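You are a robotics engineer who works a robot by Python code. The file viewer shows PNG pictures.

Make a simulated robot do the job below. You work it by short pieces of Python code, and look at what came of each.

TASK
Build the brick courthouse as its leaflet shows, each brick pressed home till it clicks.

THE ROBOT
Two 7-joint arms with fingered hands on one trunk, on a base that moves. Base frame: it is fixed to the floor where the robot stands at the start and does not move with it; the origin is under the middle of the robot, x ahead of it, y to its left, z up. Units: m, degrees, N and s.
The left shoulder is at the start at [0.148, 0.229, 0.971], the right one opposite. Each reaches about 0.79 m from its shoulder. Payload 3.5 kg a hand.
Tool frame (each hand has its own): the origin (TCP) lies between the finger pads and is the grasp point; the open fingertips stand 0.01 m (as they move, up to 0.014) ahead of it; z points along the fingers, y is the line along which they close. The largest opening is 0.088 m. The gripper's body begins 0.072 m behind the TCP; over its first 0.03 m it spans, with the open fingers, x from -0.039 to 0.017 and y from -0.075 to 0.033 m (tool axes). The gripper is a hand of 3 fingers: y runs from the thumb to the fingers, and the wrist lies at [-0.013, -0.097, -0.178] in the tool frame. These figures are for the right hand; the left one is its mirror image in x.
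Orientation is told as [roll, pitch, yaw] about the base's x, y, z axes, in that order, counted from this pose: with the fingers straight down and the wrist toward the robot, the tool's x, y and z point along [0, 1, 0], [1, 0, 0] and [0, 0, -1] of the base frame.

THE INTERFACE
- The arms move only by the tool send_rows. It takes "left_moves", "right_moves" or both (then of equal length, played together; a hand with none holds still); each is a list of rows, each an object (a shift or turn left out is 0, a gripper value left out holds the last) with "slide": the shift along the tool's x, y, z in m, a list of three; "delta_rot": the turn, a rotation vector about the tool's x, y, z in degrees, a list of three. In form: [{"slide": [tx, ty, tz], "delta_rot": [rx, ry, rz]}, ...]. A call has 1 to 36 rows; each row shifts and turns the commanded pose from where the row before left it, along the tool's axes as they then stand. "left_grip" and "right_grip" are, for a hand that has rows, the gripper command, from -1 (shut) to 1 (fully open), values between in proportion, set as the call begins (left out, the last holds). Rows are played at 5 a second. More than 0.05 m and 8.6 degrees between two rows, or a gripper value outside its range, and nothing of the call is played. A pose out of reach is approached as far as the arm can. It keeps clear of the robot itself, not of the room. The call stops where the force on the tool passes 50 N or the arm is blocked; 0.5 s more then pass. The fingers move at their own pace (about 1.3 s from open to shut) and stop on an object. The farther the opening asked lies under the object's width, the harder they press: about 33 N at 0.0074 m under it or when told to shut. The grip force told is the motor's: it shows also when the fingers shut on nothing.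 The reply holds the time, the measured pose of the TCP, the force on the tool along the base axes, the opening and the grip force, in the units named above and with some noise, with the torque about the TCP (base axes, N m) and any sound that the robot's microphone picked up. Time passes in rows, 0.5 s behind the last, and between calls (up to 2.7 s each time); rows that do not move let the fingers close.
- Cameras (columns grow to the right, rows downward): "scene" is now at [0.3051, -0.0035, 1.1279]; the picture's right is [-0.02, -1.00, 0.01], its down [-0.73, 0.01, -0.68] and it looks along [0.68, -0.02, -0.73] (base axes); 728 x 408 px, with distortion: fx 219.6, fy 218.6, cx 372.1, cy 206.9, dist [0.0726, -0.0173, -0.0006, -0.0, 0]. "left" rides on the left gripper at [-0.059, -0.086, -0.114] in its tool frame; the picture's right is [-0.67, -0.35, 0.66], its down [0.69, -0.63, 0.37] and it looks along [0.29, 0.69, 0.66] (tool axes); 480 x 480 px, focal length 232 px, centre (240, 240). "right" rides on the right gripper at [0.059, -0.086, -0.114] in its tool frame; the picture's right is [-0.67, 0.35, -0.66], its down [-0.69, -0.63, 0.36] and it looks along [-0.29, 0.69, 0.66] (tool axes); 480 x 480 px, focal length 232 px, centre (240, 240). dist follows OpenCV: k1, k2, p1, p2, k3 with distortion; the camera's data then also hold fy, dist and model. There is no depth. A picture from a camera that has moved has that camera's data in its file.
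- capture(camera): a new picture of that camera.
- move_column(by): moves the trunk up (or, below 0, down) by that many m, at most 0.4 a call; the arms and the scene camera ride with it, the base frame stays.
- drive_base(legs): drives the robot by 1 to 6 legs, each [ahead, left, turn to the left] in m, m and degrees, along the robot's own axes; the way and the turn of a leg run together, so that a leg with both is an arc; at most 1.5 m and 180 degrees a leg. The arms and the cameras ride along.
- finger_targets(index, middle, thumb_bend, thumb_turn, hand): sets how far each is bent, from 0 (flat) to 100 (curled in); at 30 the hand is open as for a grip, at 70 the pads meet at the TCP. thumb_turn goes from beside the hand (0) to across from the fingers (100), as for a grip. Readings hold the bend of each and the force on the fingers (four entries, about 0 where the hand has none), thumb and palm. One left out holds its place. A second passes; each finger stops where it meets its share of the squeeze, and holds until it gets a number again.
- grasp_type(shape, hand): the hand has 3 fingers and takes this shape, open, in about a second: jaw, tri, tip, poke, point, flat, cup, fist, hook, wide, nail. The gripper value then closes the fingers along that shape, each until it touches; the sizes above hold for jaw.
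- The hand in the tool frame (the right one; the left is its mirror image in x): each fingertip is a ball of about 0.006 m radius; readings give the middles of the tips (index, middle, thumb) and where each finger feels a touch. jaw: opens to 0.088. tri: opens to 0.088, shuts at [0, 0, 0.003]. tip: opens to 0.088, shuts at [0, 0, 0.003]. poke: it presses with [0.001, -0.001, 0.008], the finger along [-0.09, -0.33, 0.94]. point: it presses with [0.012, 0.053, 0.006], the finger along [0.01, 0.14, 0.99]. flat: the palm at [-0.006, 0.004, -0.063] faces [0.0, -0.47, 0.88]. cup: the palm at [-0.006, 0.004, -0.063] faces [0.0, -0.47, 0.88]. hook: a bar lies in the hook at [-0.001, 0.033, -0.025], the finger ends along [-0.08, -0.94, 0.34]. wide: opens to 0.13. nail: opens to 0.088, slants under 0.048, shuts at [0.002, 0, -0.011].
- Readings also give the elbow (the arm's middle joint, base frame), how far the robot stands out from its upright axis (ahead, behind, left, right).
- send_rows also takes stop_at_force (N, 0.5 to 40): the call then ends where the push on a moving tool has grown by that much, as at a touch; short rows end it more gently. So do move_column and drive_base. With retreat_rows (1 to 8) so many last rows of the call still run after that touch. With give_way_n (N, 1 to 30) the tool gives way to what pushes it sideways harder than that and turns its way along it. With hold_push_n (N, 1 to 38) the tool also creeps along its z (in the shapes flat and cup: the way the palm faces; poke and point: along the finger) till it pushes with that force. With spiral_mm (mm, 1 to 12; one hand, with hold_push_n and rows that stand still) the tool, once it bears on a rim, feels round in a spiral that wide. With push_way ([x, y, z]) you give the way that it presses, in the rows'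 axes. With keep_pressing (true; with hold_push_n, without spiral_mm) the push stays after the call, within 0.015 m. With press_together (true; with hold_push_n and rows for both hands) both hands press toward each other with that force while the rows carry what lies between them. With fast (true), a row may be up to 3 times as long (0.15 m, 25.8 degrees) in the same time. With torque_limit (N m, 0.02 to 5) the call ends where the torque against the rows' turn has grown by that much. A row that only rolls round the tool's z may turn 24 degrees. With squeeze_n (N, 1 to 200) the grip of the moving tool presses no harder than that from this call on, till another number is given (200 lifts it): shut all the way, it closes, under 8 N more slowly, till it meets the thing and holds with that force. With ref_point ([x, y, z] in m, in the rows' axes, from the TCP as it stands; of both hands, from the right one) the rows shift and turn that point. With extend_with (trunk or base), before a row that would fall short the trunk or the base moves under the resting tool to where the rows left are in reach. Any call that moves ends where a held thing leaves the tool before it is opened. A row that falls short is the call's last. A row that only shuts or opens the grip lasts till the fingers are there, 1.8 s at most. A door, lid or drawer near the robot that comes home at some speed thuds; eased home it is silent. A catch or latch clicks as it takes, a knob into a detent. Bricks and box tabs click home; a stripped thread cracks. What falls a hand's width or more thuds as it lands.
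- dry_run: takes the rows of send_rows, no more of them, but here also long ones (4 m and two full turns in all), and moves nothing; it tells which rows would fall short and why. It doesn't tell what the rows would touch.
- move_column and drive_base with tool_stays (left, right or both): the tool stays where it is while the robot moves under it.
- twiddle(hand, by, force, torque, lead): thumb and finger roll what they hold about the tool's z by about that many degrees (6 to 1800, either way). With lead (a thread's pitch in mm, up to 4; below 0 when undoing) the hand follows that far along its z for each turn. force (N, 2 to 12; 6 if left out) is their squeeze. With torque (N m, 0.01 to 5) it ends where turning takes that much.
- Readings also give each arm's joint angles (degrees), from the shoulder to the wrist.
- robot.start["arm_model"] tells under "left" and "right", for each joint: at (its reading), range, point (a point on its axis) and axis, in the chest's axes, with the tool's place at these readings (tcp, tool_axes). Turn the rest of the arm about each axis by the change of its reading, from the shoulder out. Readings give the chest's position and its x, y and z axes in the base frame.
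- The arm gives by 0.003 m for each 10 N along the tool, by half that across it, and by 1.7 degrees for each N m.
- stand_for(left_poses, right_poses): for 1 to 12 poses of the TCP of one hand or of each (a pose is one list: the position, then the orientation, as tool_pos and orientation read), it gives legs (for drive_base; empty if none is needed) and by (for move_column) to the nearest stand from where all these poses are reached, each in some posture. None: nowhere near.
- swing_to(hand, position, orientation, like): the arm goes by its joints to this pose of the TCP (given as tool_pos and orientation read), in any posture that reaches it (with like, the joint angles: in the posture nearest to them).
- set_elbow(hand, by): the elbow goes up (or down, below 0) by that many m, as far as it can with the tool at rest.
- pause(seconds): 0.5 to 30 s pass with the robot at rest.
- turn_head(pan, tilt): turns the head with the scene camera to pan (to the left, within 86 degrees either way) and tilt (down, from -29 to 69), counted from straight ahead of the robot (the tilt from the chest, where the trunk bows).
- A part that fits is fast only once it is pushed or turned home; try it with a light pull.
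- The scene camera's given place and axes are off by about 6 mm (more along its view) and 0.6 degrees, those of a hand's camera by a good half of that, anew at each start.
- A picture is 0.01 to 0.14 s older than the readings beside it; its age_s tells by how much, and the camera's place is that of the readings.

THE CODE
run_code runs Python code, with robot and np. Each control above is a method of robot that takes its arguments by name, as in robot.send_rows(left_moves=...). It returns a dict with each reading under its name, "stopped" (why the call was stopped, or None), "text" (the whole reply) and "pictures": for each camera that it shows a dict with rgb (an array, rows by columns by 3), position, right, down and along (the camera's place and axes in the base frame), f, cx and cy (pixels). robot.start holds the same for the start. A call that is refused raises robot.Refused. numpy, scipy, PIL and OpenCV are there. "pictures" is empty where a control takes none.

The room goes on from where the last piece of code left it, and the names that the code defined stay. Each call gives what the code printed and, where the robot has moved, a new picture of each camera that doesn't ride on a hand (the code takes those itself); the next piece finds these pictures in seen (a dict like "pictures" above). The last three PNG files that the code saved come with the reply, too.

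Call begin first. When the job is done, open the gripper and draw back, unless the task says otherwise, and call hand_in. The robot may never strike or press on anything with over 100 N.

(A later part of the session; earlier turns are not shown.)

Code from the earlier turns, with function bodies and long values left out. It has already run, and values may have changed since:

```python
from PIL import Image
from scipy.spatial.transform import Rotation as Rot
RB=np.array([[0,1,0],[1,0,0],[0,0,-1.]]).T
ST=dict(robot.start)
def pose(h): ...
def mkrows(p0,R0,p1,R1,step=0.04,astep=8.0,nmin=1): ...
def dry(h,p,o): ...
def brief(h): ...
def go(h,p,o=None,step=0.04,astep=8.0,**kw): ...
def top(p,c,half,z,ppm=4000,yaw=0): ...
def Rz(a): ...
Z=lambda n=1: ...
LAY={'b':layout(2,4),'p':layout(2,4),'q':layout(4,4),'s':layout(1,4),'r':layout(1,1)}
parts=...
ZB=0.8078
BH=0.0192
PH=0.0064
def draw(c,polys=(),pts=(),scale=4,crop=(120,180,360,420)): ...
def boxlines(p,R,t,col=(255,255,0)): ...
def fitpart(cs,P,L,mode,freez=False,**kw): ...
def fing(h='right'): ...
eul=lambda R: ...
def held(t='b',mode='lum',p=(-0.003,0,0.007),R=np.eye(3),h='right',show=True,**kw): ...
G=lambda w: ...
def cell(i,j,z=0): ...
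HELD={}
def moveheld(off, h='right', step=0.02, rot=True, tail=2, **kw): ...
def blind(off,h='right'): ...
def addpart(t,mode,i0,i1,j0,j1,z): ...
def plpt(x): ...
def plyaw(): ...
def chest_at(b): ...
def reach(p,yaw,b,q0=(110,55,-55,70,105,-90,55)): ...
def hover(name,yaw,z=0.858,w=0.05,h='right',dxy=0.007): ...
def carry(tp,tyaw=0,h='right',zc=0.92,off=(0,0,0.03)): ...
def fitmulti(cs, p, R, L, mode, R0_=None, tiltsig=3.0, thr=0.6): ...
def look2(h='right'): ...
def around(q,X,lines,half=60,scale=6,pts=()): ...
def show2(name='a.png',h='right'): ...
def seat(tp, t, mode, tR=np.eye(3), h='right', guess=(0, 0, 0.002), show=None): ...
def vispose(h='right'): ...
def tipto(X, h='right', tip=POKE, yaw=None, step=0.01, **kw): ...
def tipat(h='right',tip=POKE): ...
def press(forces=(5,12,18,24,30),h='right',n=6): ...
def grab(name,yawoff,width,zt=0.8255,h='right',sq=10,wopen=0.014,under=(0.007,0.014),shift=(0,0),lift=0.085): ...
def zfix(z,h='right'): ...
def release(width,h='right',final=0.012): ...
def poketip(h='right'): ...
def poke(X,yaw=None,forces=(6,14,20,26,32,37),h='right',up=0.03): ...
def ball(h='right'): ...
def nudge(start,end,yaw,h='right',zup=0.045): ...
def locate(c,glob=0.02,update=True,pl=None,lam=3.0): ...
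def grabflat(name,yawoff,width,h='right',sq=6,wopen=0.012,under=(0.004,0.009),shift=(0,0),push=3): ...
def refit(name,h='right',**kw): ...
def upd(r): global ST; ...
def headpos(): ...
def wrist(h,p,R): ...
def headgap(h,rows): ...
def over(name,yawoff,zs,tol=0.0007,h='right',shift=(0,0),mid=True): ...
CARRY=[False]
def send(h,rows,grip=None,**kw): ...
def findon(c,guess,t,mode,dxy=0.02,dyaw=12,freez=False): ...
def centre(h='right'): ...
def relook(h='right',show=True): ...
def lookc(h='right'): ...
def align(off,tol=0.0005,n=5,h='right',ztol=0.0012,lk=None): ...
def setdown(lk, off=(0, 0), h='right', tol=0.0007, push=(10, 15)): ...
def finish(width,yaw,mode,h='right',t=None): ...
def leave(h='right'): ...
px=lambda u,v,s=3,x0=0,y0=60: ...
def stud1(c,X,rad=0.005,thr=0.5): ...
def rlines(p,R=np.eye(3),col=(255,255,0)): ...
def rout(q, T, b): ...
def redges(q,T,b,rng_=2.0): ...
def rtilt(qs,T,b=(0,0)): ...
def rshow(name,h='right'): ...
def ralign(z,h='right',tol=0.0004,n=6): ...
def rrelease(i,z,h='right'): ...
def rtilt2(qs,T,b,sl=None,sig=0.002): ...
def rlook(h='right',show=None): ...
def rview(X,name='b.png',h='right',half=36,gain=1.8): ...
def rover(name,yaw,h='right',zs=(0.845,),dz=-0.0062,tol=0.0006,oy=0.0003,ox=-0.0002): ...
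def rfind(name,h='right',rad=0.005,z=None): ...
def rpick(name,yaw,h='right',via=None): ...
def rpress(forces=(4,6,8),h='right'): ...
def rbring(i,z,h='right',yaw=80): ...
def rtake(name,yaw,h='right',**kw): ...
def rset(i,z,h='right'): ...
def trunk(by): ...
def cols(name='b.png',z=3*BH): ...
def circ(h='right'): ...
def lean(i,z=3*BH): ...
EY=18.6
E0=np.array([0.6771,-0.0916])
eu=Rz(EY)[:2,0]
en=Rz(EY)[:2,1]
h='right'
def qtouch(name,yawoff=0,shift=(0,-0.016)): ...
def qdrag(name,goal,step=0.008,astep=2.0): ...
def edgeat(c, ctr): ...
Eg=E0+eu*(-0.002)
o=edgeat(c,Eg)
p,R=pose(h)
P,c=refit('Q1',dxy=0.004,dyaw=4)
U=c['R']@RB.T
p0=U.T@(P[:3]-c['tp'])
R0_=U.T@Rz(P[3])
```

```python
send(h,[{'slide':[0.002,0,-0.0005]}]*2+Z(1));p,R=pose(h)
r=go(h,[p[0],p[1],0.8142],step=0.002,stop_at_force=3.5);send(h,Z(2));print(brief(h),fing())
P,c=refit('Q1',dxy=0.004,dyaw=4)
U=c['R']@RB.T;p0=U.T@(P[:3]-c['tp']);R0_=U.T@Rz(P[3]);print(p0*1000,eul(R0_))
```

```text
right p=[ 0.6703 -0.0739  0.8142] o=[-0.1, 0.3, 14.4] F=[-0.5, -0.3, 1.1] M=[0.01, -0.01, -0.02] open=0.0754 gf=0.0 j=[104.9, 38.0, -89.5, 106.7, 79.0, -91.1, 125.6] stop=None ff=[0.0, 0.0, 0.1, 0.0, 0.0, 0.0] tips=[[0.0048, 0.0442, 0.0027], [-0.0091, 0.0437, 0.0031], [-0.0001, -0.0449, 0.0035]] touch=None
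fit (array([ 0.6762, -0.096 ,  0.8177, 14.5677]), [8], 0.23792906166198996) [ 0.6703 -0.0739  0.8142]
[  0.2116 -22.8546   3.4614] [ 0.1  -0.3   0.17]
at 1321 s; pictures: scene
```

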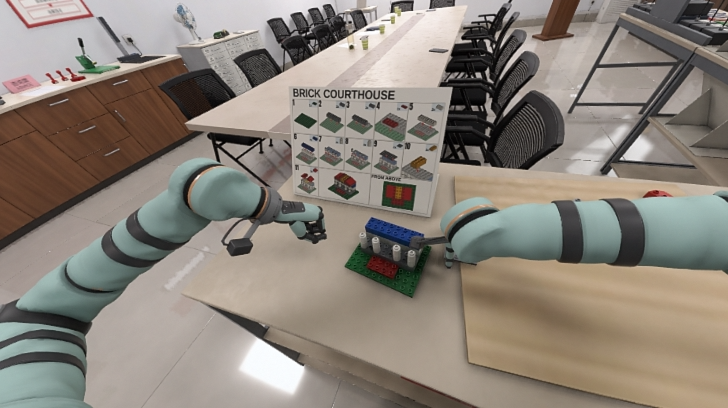

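```python
for w in(0.070,0.066,0.062,0.058,0.054):
    send(h,Z(2),grip=G(w),squeeze_n=7);print(w,ST[h+'_opening'],ST[h+'_grip_force'],fing())
r,c=held('q','lum',p0,R0_)
send(h,[{'slide':[0,0,-0.002]}]*3+Z(2));r,c=held('q','lum',p0,R0_)
send(h,Z(6));r,c=held('q','lum',p0,R0_)
Image.fromarray(draw(c,boxlines(r[0],r[1],'q'),scale=4,crop=(120,160,360,400))).save('b.png')
```

```text
0.07 0.0702 0.1 ff=[0.0, 0.1, 0.0, 0.0, 0.0, 0.1] tips=[[0.0051, 0.0381, 0.0039], [-0.009, 0.04, 0.0028], [0.0001, -0.0396, 0.0032]] touch=None
0.066 0.0682 0.1 ff=[0.1, 0.0, 0.0, 0.1, 0.0, 0.0] tips=[[0.0049, 0.0395, 0.0042], [-0.0088, 0.0394, 0.0029], [0.0001, -0.0396, 0.0032]] touch=None
0.062 0.0606 2.0 ff=[1.3, 1.2, 0.0, 0.0, 2.7, 0.0] tips=[[0.0055, 0.0356, 0.0033], [-0.0088, 0.0363, 0.0031], [0.0002, -0.0368, 0.0025]] touch=[[0.0048, 0.0307, 0.0023], [-0.0084, 0.0302, 0.0037], [0.0, -0.0322, 0.0019]]
0.058 0.0594 6.8 ff=[3.6, 2.4, 0.0, 0.0, 6.1, 0.0] tips=[[0.0055, 0.0356, 0.0033], [-0.0088, 0.0363, 0.0031], [-0.0004, -0.0367, 0.0032]] touch=[[0.0053, 0.0319, 0.0025], [-0.0092, 0.0319, 0.0026], [-0.0006, -0.0321, 0.0024]]
0.054 0.0593 7.1 ff=[3.7, 2.4, 0.0, 0.0, 6.0, 0.0] tips=[[0.0055, 0.0356, 0.0033], [-0.0088, 0.0363, 0.0031], [-0.0004, -0.0367, 0.0032]] touch=[[0.0047, 0.0321, 0.0028], [-0.0087, 0.0323, 0.0027], [0.0001, -0.0321, 0.0034]]
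held (array([-0.0004, -0.0224,  0.0044]), array([ 0.69,  0.02, -0.56]), 7, 0.14) open 0.0593 gf 7.1 ff=[3.7, 2.4, 0.0, 0.0, 6.0, 0.0] tips=[[0.0055, 0.0356, 0.0033], [-0.0088, 0.0363, 0.0031], [-0.0004, -0.0367, 0.0032]] touch=[[0.0047, 0.0321, 0.0028], [-0.0087, 0.0323, 0.0027], [0.0001, -0.0321, 0.0034]]
held (array([-0.0005, -0.0227,  0.0035]), array([ 3.22,  0.16, -0.66]), 7, 0.16) open 0.0593 gf 7.3 ff=[3.7, 2.4, 0.0, 0.0, 5.9, 0.0] tips=[[0.0055, 0.0356, 0.0033], [-0.0088, 0.0363, 0.0031], [-0.0004, -0.0367, 0.0032]] touch=[[0.0047, 0.0322, 0.0029], [-0.0092, 0.0319, 0.0032], [0.0003, -0.0314, 0.0034]]
held (array([-0.0004, -0.0227,  0.0035]), array([ 3.12,  0.08, -0.68]), 7, 0.17) open 0.0593 gf 6.8 ff=[3.8, 2.3, 0.0, 0.1, 5.8, 0.0] tips=[[0.0055, 0.0356, 0.0033], [-0.0088, 0.0363, 0.0031], [-0.0004, -0.0367, 0.0032]] touch=[[0.0045, 0.0324, 0.0025], [-0.009, 0.0323, 0.0028], [0.0003, -0.0316, 0.0031]]
at 1328 s; pictures: scene, b.png
```

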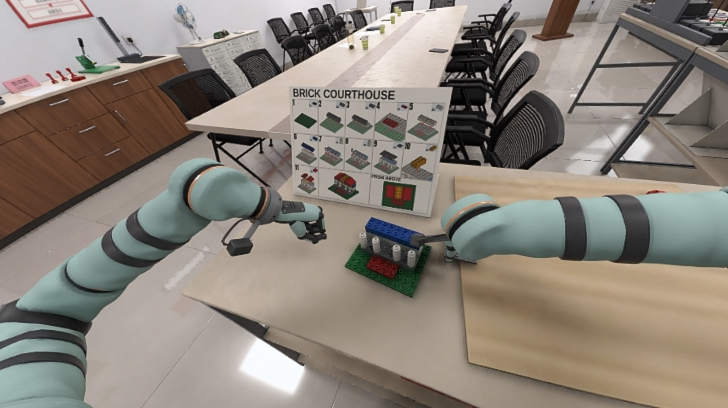

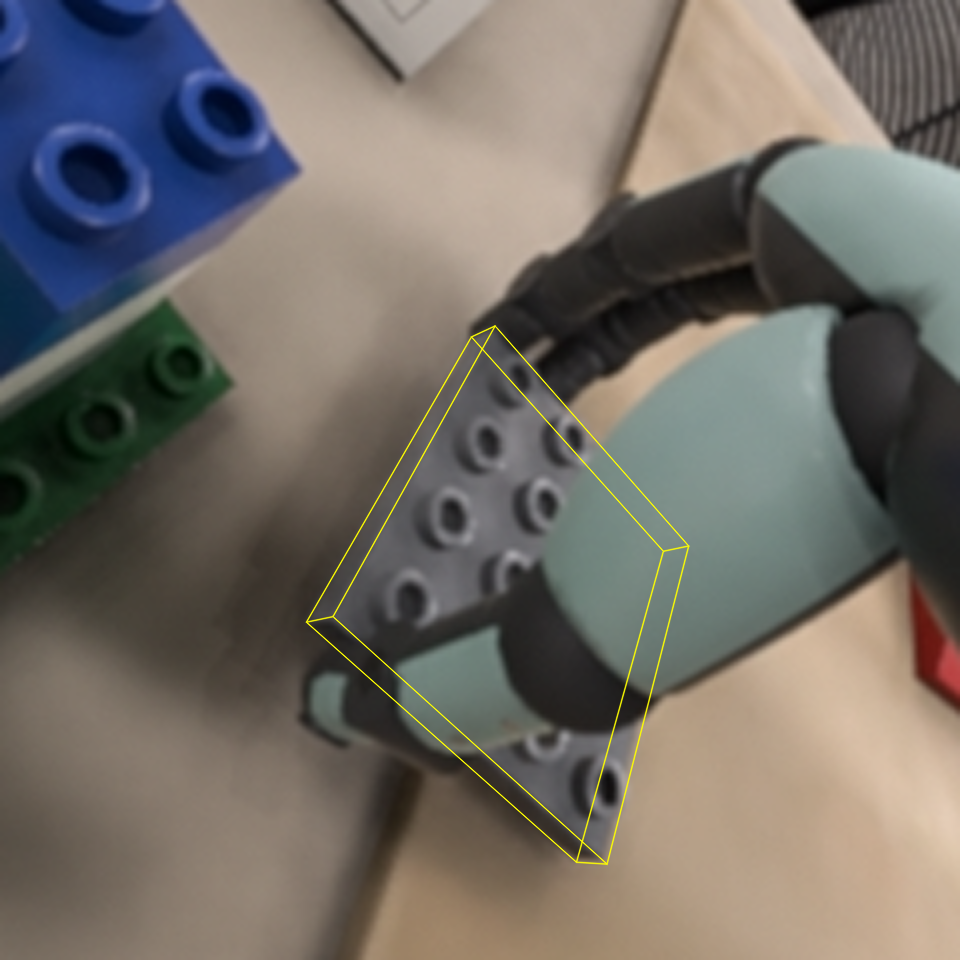

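```python
HELD[h]=dict(t='q',mode='lum',p=r[0],R=r[1],name='Q1');CARRY[0]=True
go('left',[0.605,0.20,0.895],[0,0,-68],step=0.03,astep=8)
send(h,[{'slide':[0,0,-0.008]}]*3+[{'slide':[0,0,-0.016]}]*5);rr,c=held('q','lum',r[0],r[1])
if carry(cell(6.5,4.5,3*BH+PH),0,zc=0.915,off=(0,0,0.025)):
    look2();show2('b.png')
```

```text
held (array([ 0.    , -0.0234,  0.0031]), array([3.83, 0.11, 0.24]), 7, 0.12) open 0.0593 gf 7.0 ff=[3.7, 2.7, 0.0, 0.1, 6.4, 0.0] tips=[[0.0055, 0.0356, 0.0033], [-0.0088, 0.0363, 0.0031], [-0.0009, -0.0362, 0.0035]] touch=[[0.005, 0.0322, 0.0026], [-0.0086, 0.0323, 0.0044], [-0.0004, -0.0316, 0.0022]]
right p=[0.6046 0.0297 0.8939] o=[-3.1, -0.2, 3.5] F=[-0.6, -0.5, 1.2] M=[0.01, -0.01, -0.03] open=0.0629 gf=6.9 j=[126.0, 16.5, -91.1, 89.7, 107.0, -104.3, 142.3] stop=None
err mm [-2.   1.  25.3] deg [-3.15 -0.89 -0.79] | hand [ -0.9 -22.    4.4] [-0.04 -0.31 -1.52] n=8 e=0.11 | plate [0.5891 0.0382 0.8103] [0.03 0.3  2.78] n=43 e=0.27
  two views: err mm [-1.8  0.9 25.1] deg [-3.15 -1.03 -0.81] n=[8, 14] e=0.18 (left plate n=37 e=0.34)
at 1334 s; pictures: scene, b.png
```

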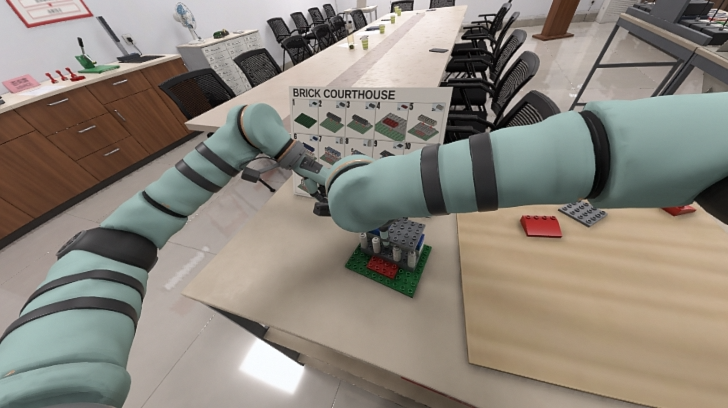

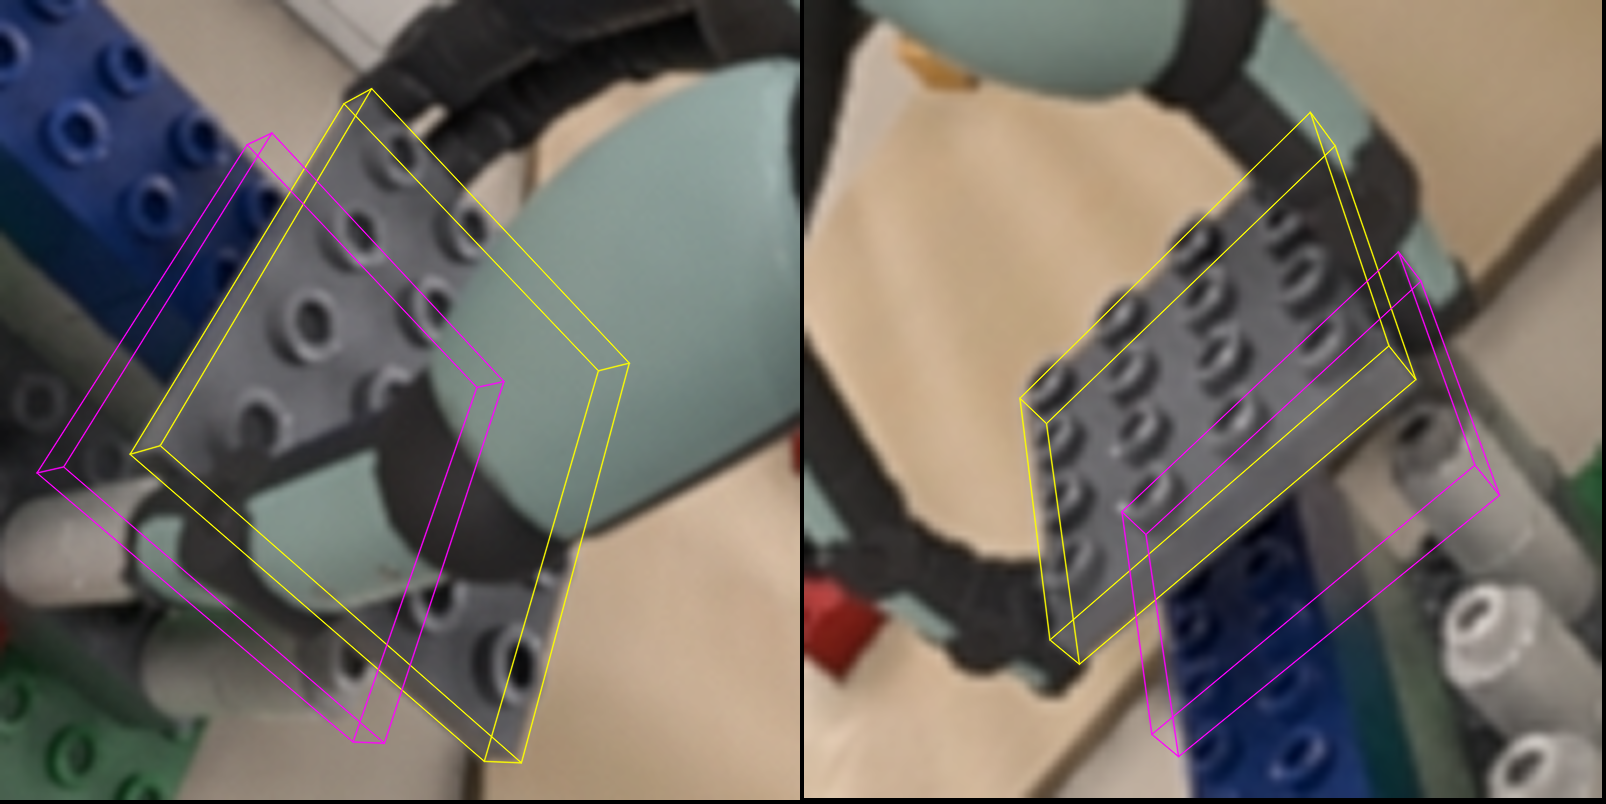

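```python
r=moveheld([0,0,0.012],step=0.004,stop_at_force=5);print(r['stopped'],fing())
ok=align([0,0,0.0065],tol=0.0005);print(ok,fing());show2('b.png')
```

```text
None ff=[3.8, 2.8, 0.0, 0.0, 6.5, 0.0] tips=[[0.005, 0.0357, 0.0035], [-0.0088, 0.0363, 0.0031], [0.0, -0.0366, 0.0029]] touch=[[0.0052, 0.0326, 0.0028], [-0.009, 0.0326, 0.0023], [-0.0005, -0.0321, 0.0028]]
err mm [-0.4 -0.3 12.9] deg [ 0.21 -0.01  0.75] | hand [ -0.7 -22.3   4.5] [ 0.18 -0.3  -0.93] n=8 e=0.14 | plate [0.5881 0.0388 0.8099] [0.05 0.62 2.82] n=39 e=0.26
  two views: err mm [ 0.3 -0.7 12. ] deg [ 0.29 -0.26  0.83] n=[6, 14] e=0.18 (left plate n=34 e=0.39)
err mm [-0.9 -0.8  6.7] deg [-0.21  0.12  0.65] | hand [ -0.4 -22.7   4.6] [-0.08 -0.29 -0.15] n=7 e=0.08 | plate [0.5891 0.0381 0.8099] [0.13 0.49 2.8 ] n=40 e=0.26
  two views: err mm [-0.4 -1.1  5.9] deg [ 0.15 -0.1   0.72] n=[6, 14] e=0.14 (left plate n=29 e=0.32)
err mm [-0.6  1.1  7. ] deg [-0.37  0.31 -0.2 ] | hand [ -0.4 -22.7   4.6] [-0.11 -0.27 -0.14] n=7 e=0.11 | plate [0.5891 0.0381 0.8096] [-0.04  0.52  2.76] n=39 e=0.30
  two views: err mm [-0.   0.7  6.1] deg [-0.07  0.23 -0.23] n=[6, 14] e=0.18 (left plate n=33 e=0.33)
err mm [-0.4 -0.6  7.5] deg [-0.24  0.23 -0.19] | hand [ -0.4 -22.7   4.6] [-0.04 -0.23 -0.15] n=7 e=0.09 | plate [0.589  0.0374 0.8091] [0.   0.44 2.84] n=40 e=0.26
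  two views: err mm [ 0.3 -1.1  6.5] deg [ 0.05 -0.02 -0.11] n=[6, 14] e=0.19 (left plate n=32 e=0.34)
err mm [-1.4  1.5  8. ] deg [-0.12  0.49 -0.64] | hand [ -0.8 -22.4   4.8] [ 0.16  0.02 -0.56] n=7 e=0.08 | plate [0.5886 0.0371 0.8095] [0.08 0.43 2.88] n=38 e=0.29
  two views: err mm [-0.6  1.   6.9] deg [ 0.13  0.13 -0.56] n=[6, 14] e=0.18 (left plate n=31 e=0.34)
err mm [-0.2  0.2  7.2] deg [-0.02  0.56 -0.66] | hand [ -0.8 -22.4   4.8] [ 0.19  0.06 -0.63] n=7 e=0.13 | plate [0.5884 0.0376 0.8099] [0.01 0.41 2.83] n=38 e=0.23
  two views: err mm [ 0.6 -0.3  6.1] deg [ 0.17  0.14 -0.57] n=[6, 14] e=0.17 (left plate n=32 e=0.36)
True ff=[3.6, 2.3, 0.1, 0.1, 6.0, 0.0] tips=[[0.005, 0.0357, 0.0035], [-0.0088, 0.0363, 0.0031], [-0.0003, -0.0356, 0.0031]] touch=[[0.0053, 0.032, 0.0035], [-0.0094, 0.0314, 0.0028], [-0.0001, -0.0331, 0.0033]]
at 1340 s; pictures: scene, b.png
```

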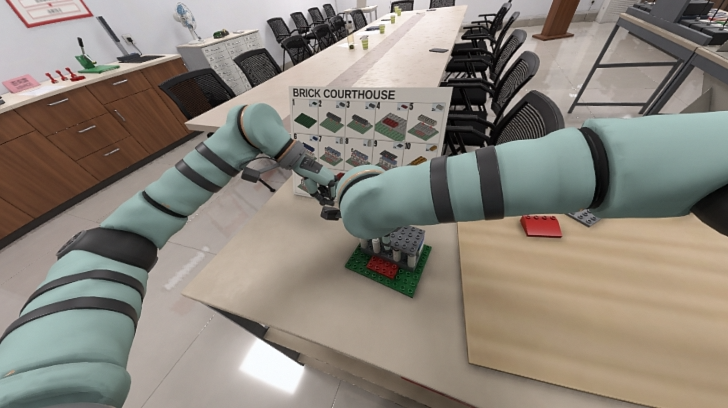

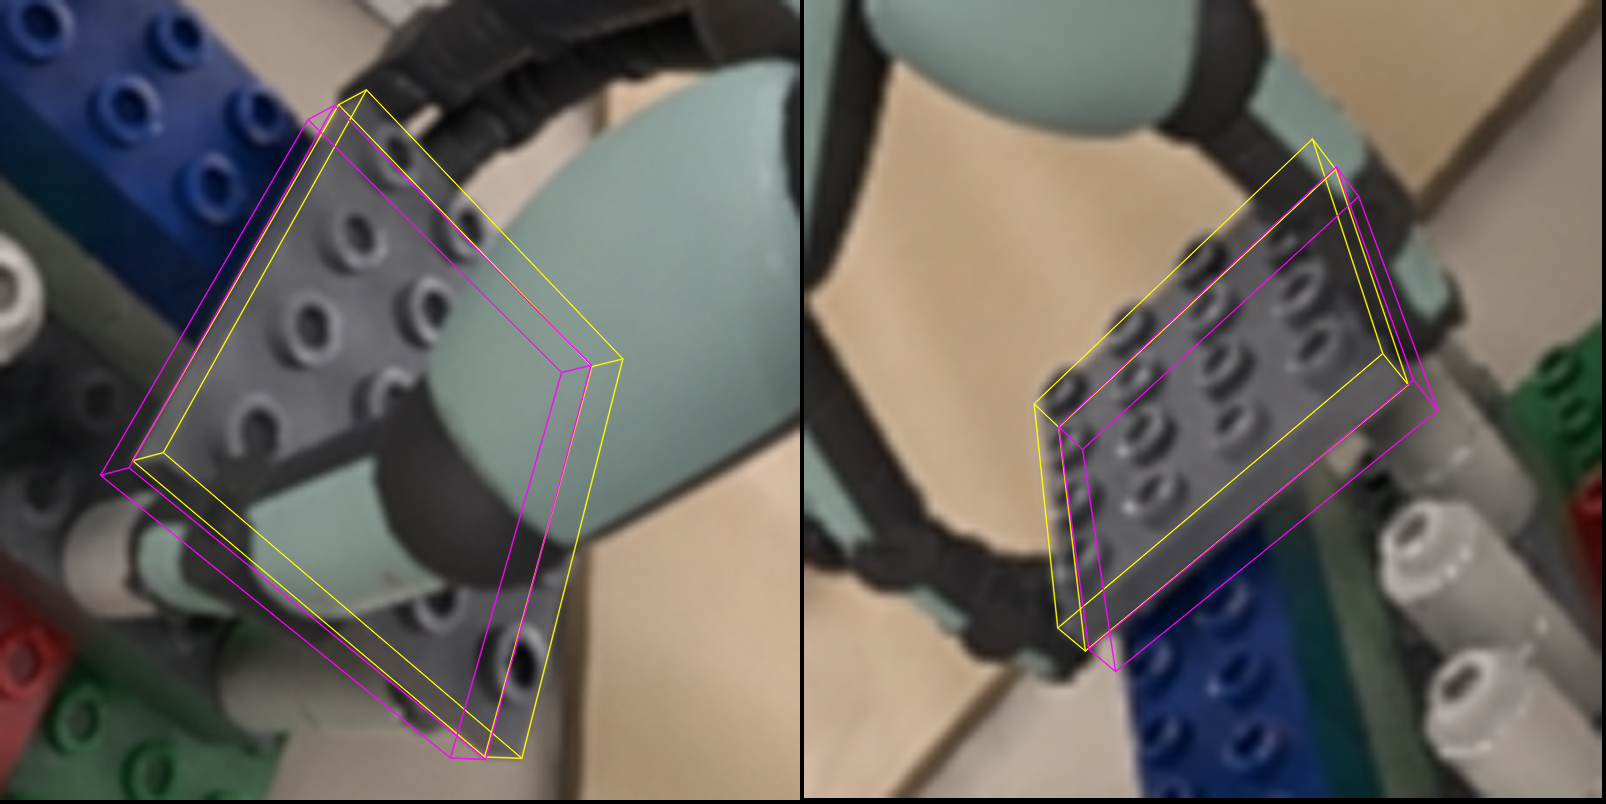

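```python
def align2(z,off=(0,0),tol=0.0004,atol=0.45,n=7,h='right',lk=None,g=0.6):
    lk=lk or look2;off=np.array(off)
    for k in range(n):
        e,a=lk(h);d=np.r_[e[:2]-off,e[2]-z]
        if np.abs(d[:2]).max()<tol and abs(d[2])<0.0015 and abs(a[2])<atol and np.abs(a[:2]).max()<1.2:return True
        H=HELD[h];pl=H['pl'];gg=1 if np.linalg.norm(d)>0.003 else g
        if abs(d[2])<0.0015:d[2]=0
        rv=Rot.from_matrix(pl[1]@H['tR']@H['Rb'].T).as_rotvec()*np.array([abs(a[0])>1.0 or abs(a[1])>1.0]*2+[abs(a[2])>0.3])*0.8
        D=Rot.from_rotvec(rv).as_matrix();p0,R0_=H['c']['tp'],H['c']['R'];p1=H['pb']-gg*(pl[1]@d)+D@(p0-H['pb'])
        send(h,mkrows(p0,R0_,p1,D@R0_,0.004)+Z(2))
    e,a=lk(h);return np.abs(e[:2]-off).max()<tol*1.5
ok=align2(0.0058);print(ok)
if ok:
    send(h,Z(6),hold_push_n=2.5);look2();print(ST[h+'_ft_force'],fing())
show2('b.png')
```

```text
err mm [-0.2  0.3  7.3] deg [-0.03  0.57 -0.67] | hand [ -0.9 -22.4   4.8] [ 0.19  0.08 -0.64] n=7 e=0.13 | plate [0.5884 0.0376 0.8099] [0.01 0.41 2.83] n=38 e=0.23
  two views: err mm [ 0.7 -0.3  6.2] deg [ 0.16  0.14 -0.56] n=[6, 14] e=0.17 (left plate n=31 e=0.35)
err mm [-0.5  0.5  7.2] deg [-0.11  0.52 -0.09] | hand [ -0.8 -22.4   4.8] [ 0.22 -0.01 -0.55] n=7 e=0.10 | plate [0.5884 0.0375 0.8097] [0.02 0.68 2.84] n=35 e=0.19
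  two views: err mm [-0.1  0.1  6.5] deg [ 0.06  0.25 -0.07] n=[6, 14] e=0.16 (left plate n=31 e=0.37)
True
err mm [-0.6  0.6  4.2] deg [-1.03  0.44 -0.28] | hand [ -0.9 -22.3   5.6] [-0.74 -0.11 -0.72] n=7 e=0.11 | plate [0.5892 0.0377 0.8098] [0.09 0.55 2.87] n=39 e=0.32
  two views: err mm [-0.1  0.3  3.7] deg [-0.84  0.11  0.  ] n=[6, 14] e=0.19 (left plate n=33 e=0.36)
[-0.6, -0.3, 2.0] ff=[3.4, 2.2, 0.1, 0.0, 6.3, 0.0] tips=[[0.005, 0.0357, 0.0035], [-0.0088, 0.0363, 0.0031], [-0.0006, -0.0376, 0.0034]] touch=[[0.0046, 0.0306, 0.0035], [-0.0088, 0.0305, 0.0035], [-0.0003, -0.0315, 0.0016]]
at 1342 s; pictures: scene, b.png
```

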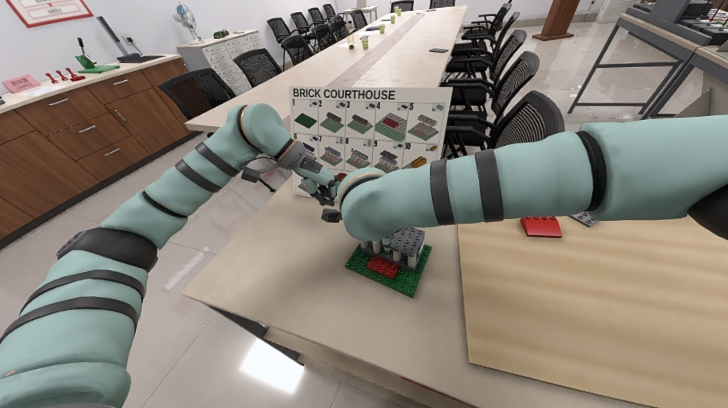

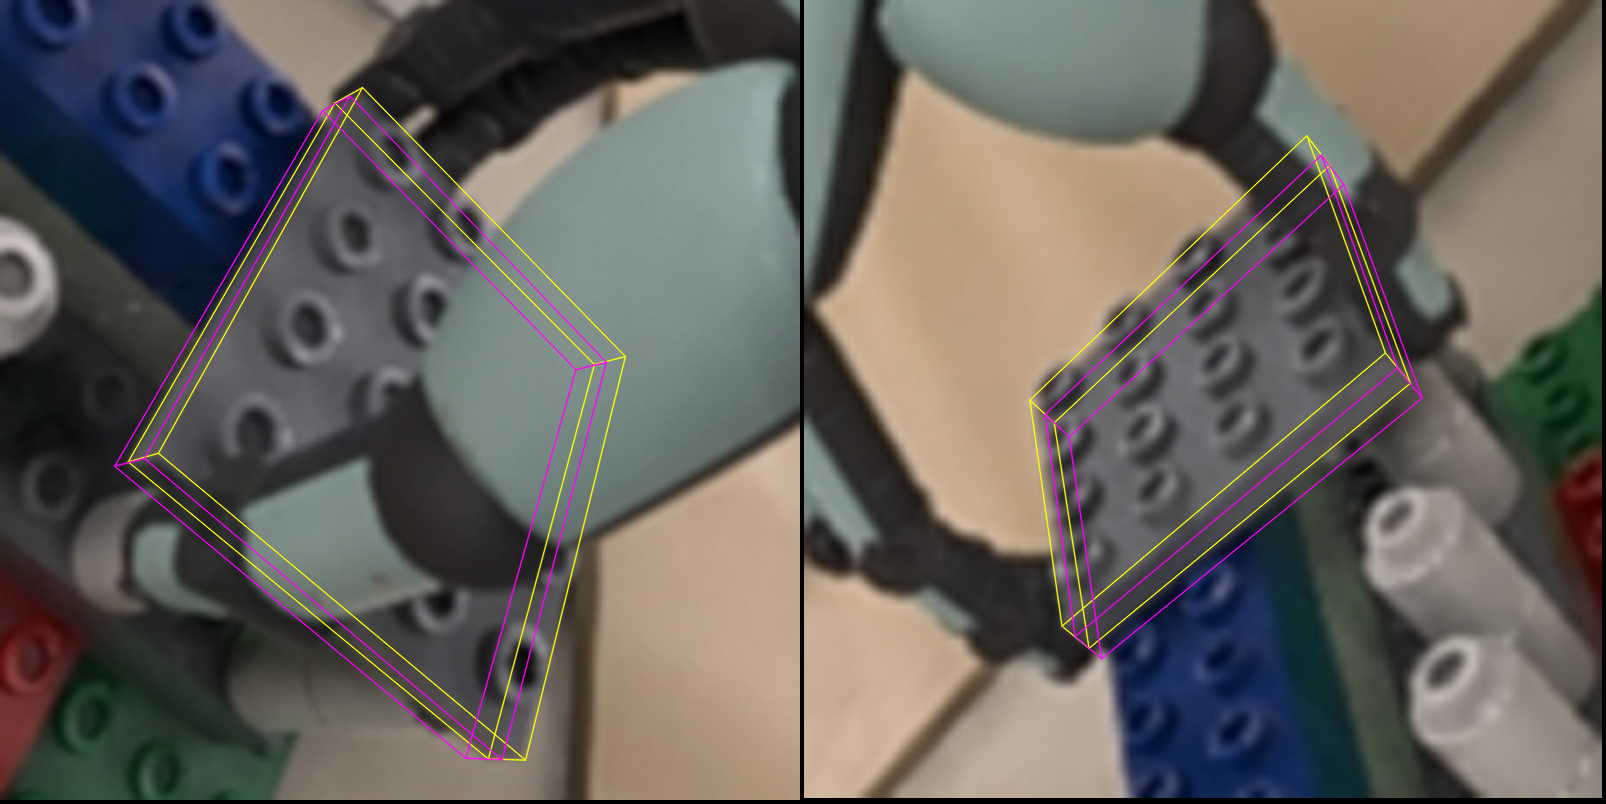

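```python
CARRY[0]=False
for w in(0.0585,0.062,0.0655,0.069,0.076):
    send(h,Z(1),grip=G(w));print(ST[h+'_opening'],ST[h+'_finger forces'],ST[h+'_ft_force'])
send(h,Z(1)+[{'slide':[0,0,-0.006]}]*2+[{'slide':[0,0,-0.01]}]*3+Z(1))
tp=cell(6.5,4.5,3*BH+PH)
e,a,qs=seat(tp,'q','lum',guess=(0,0,0.003),show='b.png')
```

```text
0.0612 [3.4, 2.3, 0.0, 0.0, 6.2, 0.0] [-0.4, 0.1, 2.4]
0.0631 [0.8, 0.6, 0.0, 0.1, 1.1, 0.0] [0.4, 0.5, 1.9]
0.0644 [0.0, 0.0, 0.0, 0.0, 0.0, 0.1] [0.0, 0.8, 0.4]
0.0688 [0.0, 0.0, 0.1, 0.1, 0.0, 0.0] [0.1, 0.1, 0.4]
0.0757 [0.0, 0.0, 0.0, 0.0, 0.0, 0.1] [-0.3, 0.6, -0.3]
  seat: err mm [-0.   0.1  3.5] deg [-0.85  0.14 -0.02] n=[10, 16] e=0.17 plate [0.5888 0.0363 0.8095] 2.71
at 1347 s; pictures: scene, b.png
```

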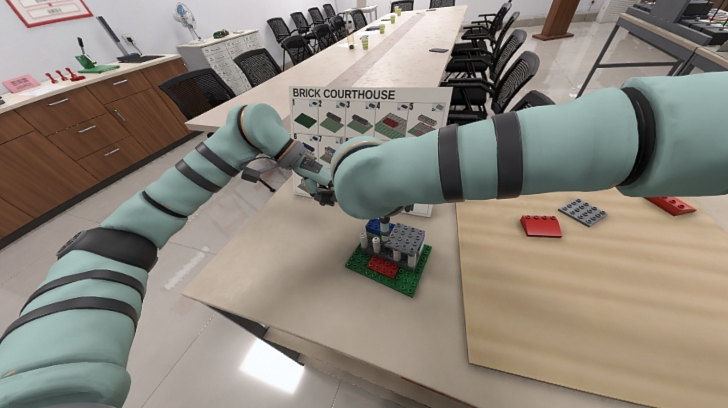

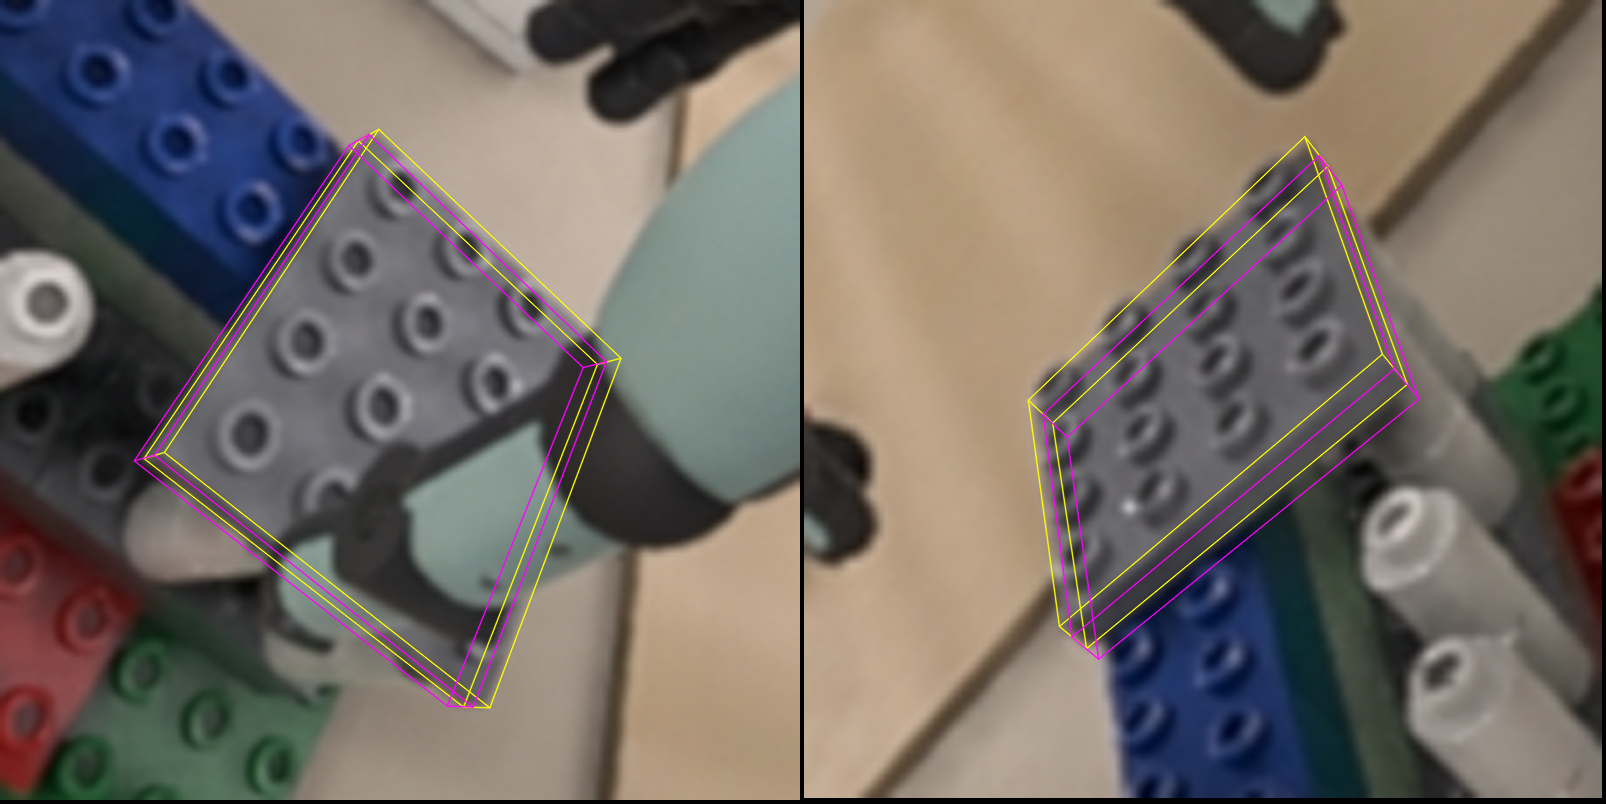

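```python
upd(robot.grasp_type(shape='poke',hand=h))
X=cell(6.5,5.0,3*BH+PH+0.0035)
tipto(X+[0,0,0.02],h,poketip(),yaw=70,step=0.02)
ok=poke(X,yaw=70,forces=(6,14,20,26,32,37))
e,a,qs=seat(tp,'q','lum',guess=(0,0,0.001),show='b.png')
```

```text
over [-0.1  0.2  3.7]
6 [0.6166, 0.0089, 0.8828] [-1.6, 0.5, 6.5] [8.2, 0.0, 0.0, 0.0, 0.0, 0.0] [[0.0031, -0.0009, 0.0051], None, None]
14 [0.6158, 0.0076, 0.8814] [-0.7, -2.0, 13.4] [17.0, 0.0, 0.0, 0.0, 0.0, 0.0] [[0.0023, -0.0009, 0.0046], None, None]
20 [0.6167, 0.0085, 0.8796] [-2.2, -1.6, 16.7] [19.9, 0.0, 0.1, 0.0, 0.1, 0.0] [[0.0044, -0.0002, 0.0041], None, None]
   >> heard: click
26 [0.6166, 0.0113, 0.8757] [3.2, 7.6, 23.6] [27.2, 0.0, 0.1, 0.0, 0.1, 0.0] [[0.0048, -0.0058, 0.0049], None, None]
click [-3.8 -2.4 -6.4]
  seat: err mm [-0.1  0.3  0.2] deg [-0.54  0.04  0.1 ] n=[14, 14] e=0.22 plate [0.5904 0.0342 0.8091] 2.51
at 1360 s; pictures: scene, b.png
```

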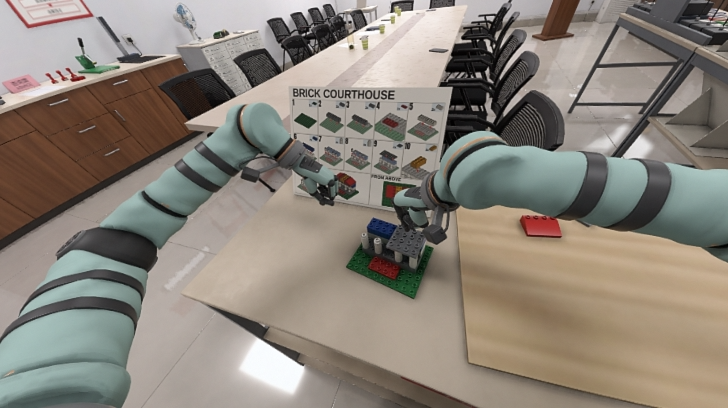

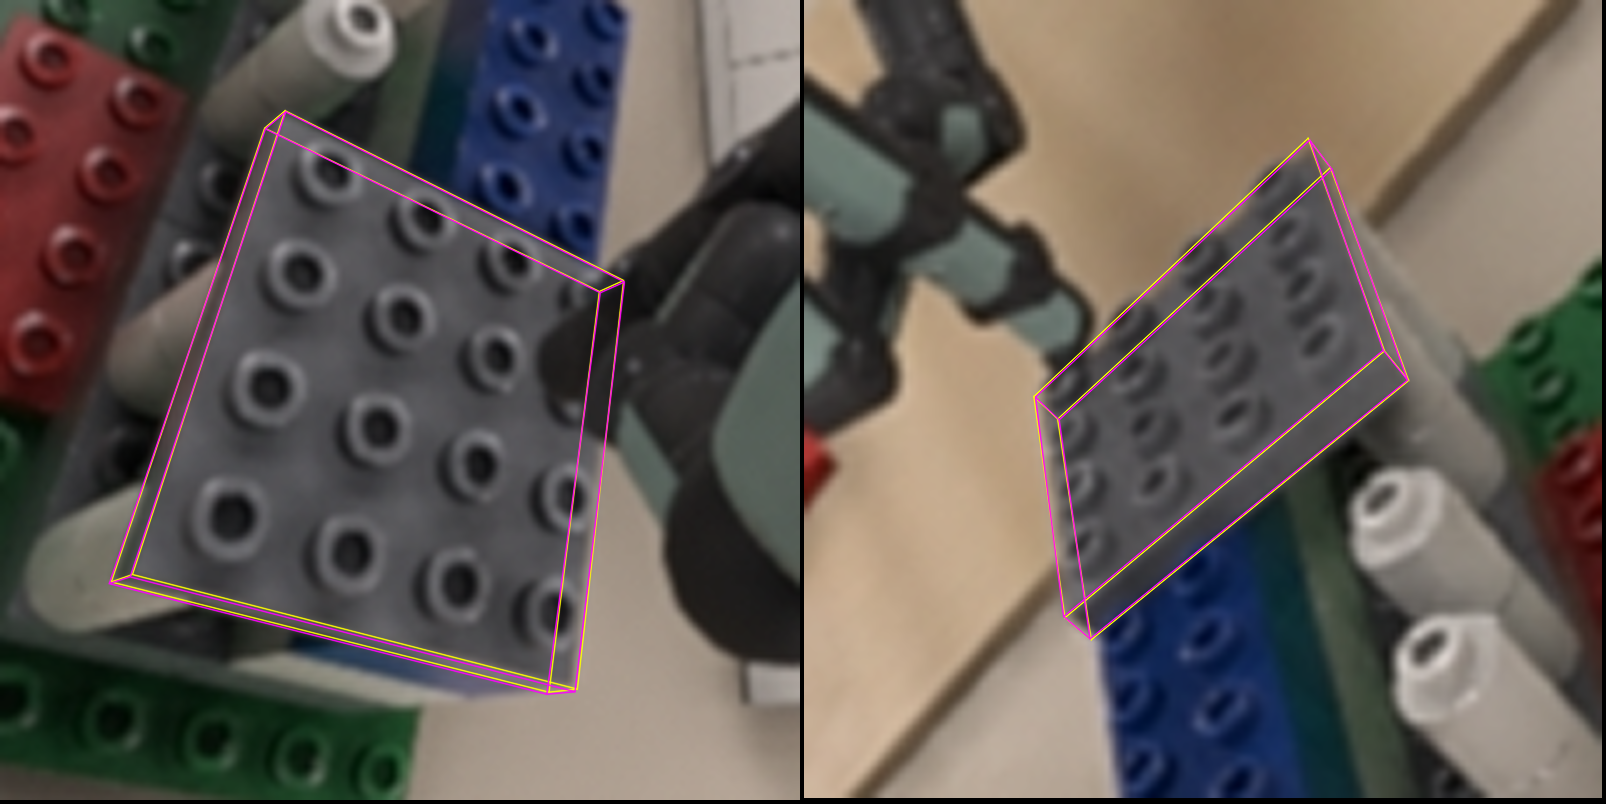

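```python
addpart('q','lum',5,8,3,6,3*BH+PH)
for (i,j,fs) in((7.5,3.5,(6,13,18)),(7.5,5.5,(8,16,22)),(6.5,3.5,(6,13,17))):
    print(i,j);poke(cell(i,j,3*BH+PH-0.002),yaw=70,forces=fs,up=0.018)
send(h,[{'slide':[0,0,-0.01]}]*2+Z(1))
e,a,qs=seat(tp,'q','lum',guess=(0,0,0.0),show='b.png')
```

```text
7.5 3.5
over [0.5 0.1 2.4]
6 [0.5962, -0.0121, 0.8795] [-0.7, -0.7, 6.1] [6.3, 0.0, 0.1, 0.0, 0.0, 0.0] [[0.0033, 0.0021, 0.0089], None, None]
13 [0.5958, -0.0128, 0.8774] [2.7, 3.8, 11.8] [11.3, 0.1, 0.0, 0.0, 0.0, 0.1] [[0.0047, -0.0026, 0.008], None, None]
18 [0.5964, -0.0115, 0.8735] [2.8, 3.1, 15.6] [16.0, 0.0, 0.0, 0.1, 0.1, 0.0] [[0.007, -0.0129, 0.0035], None, None]
no click [-1.9 -3.  -0. ]
7.5 5.5
over [-0.4  0.7  3. ]
8 [0.6227, -0.0164, 0.8791] [0.8, 0.0, 9.2] [8.8, 0.0, 0.1, 0.0, 0.0, 0.0] [[0.0039, 0.0021, 0.0094], None, None]
16 [0.6236, -0.0153, 0.8784] [2.2, 1.3, 15.3] [16.1, 0.0, 0.0, 0.0, 0.0, 0.1] [[0.0039, 0.0006, 0.0082], None, None]
22 [0.6223, -0.0166, 0.8794] [1.6, -1.5, 21.8] [22.2, 0.1, 0.1, 0.1, 0.0, 0.1] [[0.004, 0.002, 0.0089], None, None]
no click [-1.8 -0.2 -0.4]
6.5 3.5
over [-0.1 -0.   3.6]
6 [0.5934, -0.0028, 0.8796] [0.2, 0.8, 5.2] [5.2, 0.1, 0.0, 0.1, 0.0, 0.1] [[0.0038, -0.0016, 0.0057], None, None]
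13 [0.5934, -0.0026, 0.8795] [1.2, 0.7, 14.5] [14.0, 0.0, 0.0, 0.0, 0.0, 0.1] [[0.0042, 0.002, 0.0081], None, None]
17 [0.5934, -0.0028, 0.8792] [1.3, -0.6, 16.9] [17.5, 0.0, 0.1, 0.0, 0.1, 0.1] [[0.0042, 0.0013, 0.0064], None, None]
no click [-1.5 -5.1 -1.3]
   !! plate found [-2.  8.  0.] mm from where expected
  seat: err mm [-0.  0.  0.] deg [-0.09 -0.26  0.13] n=[11, 16] e=0.15 plate [0.5905 0.0353 0.8135] 4.03
at 1386 s; pictures: scene, b.png
```

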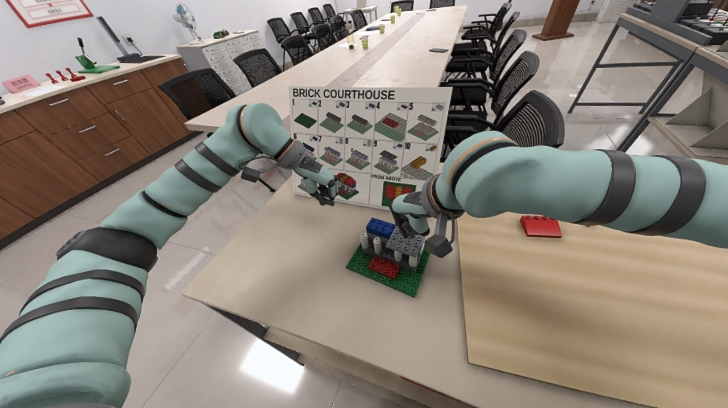

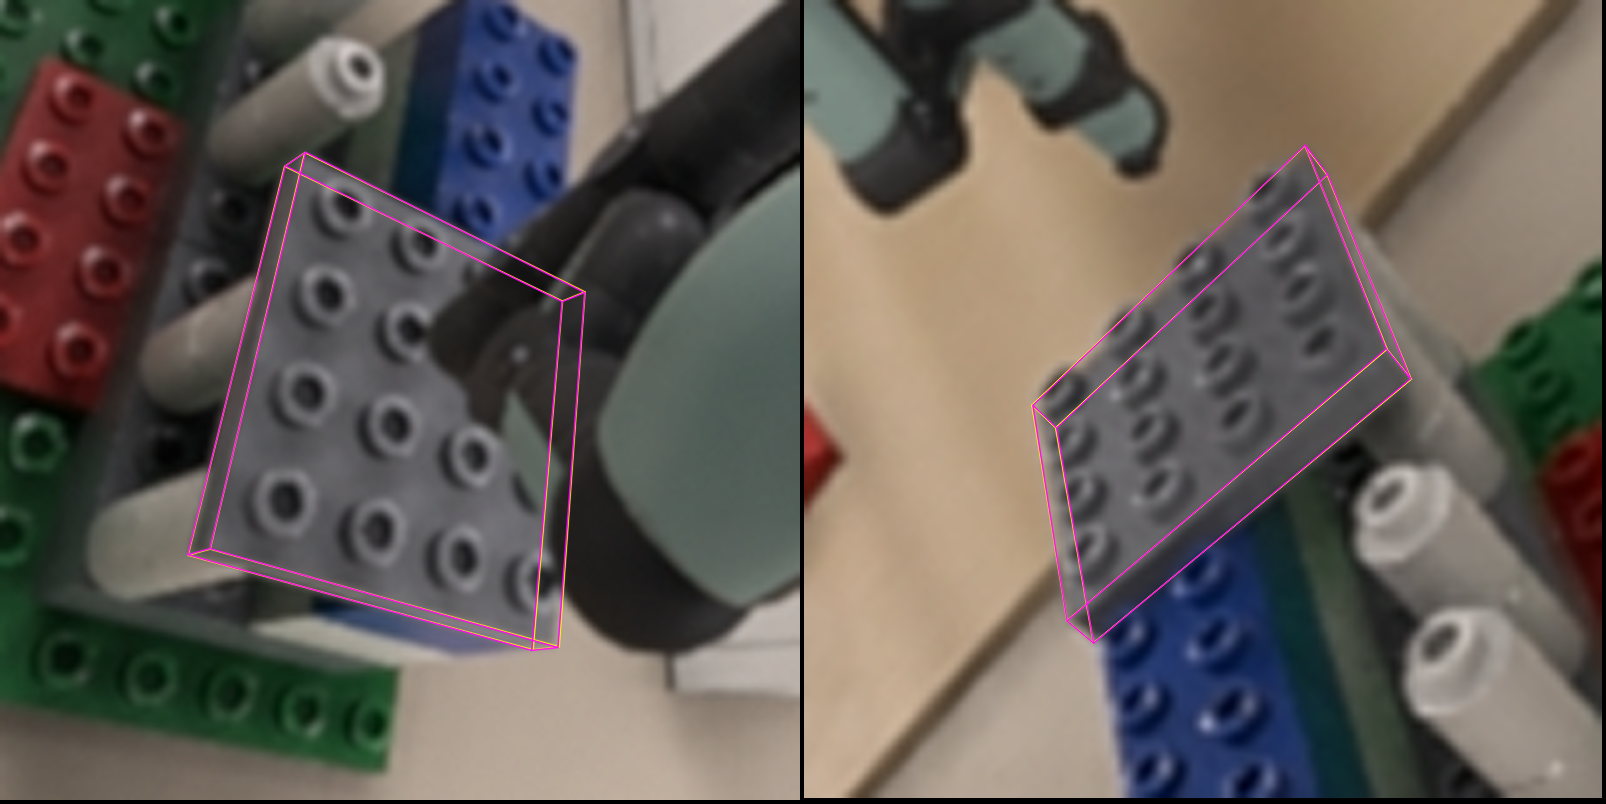

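```python
p,R=pose(h);go(h,[p[0],p[1],0.95]);go(h,[0.72,-0.15,0.95],[0,0,30]);upd(robot.grasp_type(shape='tip',hand=h))
print(dry(h,[0.895,-0.31,0.83],[0,0,-30]).split('\n')[0])
go(h,[0.899,-0.305,0.92],[0,0,-30],step=0.03,grip=G(0.02));go(h,[0.899,-0.305,0.85],step=0.02);send(h,Z(2))
P,c=refit('Q2',dxy=0.009,dyaw=9);print(brief(h),fing())
Image.fromarray(draw(c,boxlines(P[:3],Rz(P[3]),'q'),scale=4,crop=(100,170,340,410))).save('b.png')
```

```text
every row is in reach
fit (array([  0.9   ,  -0.3014,   0.8177, -29.9852]), [14], 0.1852287838164643) [ 0.8997 -0.3039  0.8498]
right p=[ 0.8997 -0.3039  0.8498] o=[0.3, 0.1, -29.7] F=[-0.7, -0.2, -0.5] M=[-0.02, -0.03, 0.02] open=0.0214 gf=0.0 j=[100.7, 53.2, -86.5, 70.1, 88.2, -89.3, 114.5] stop=None ff=[0.1, 0.0, 0.0, 0.1, 0.0, 0.0] tips=[[-0.0007, 0.015, 0.0026], [-0.0075, -0.0036, -0.0386], [0.0003, -0.017, 0.0025]] touch=None
at 1394 s; pictures: scene, b.png
```

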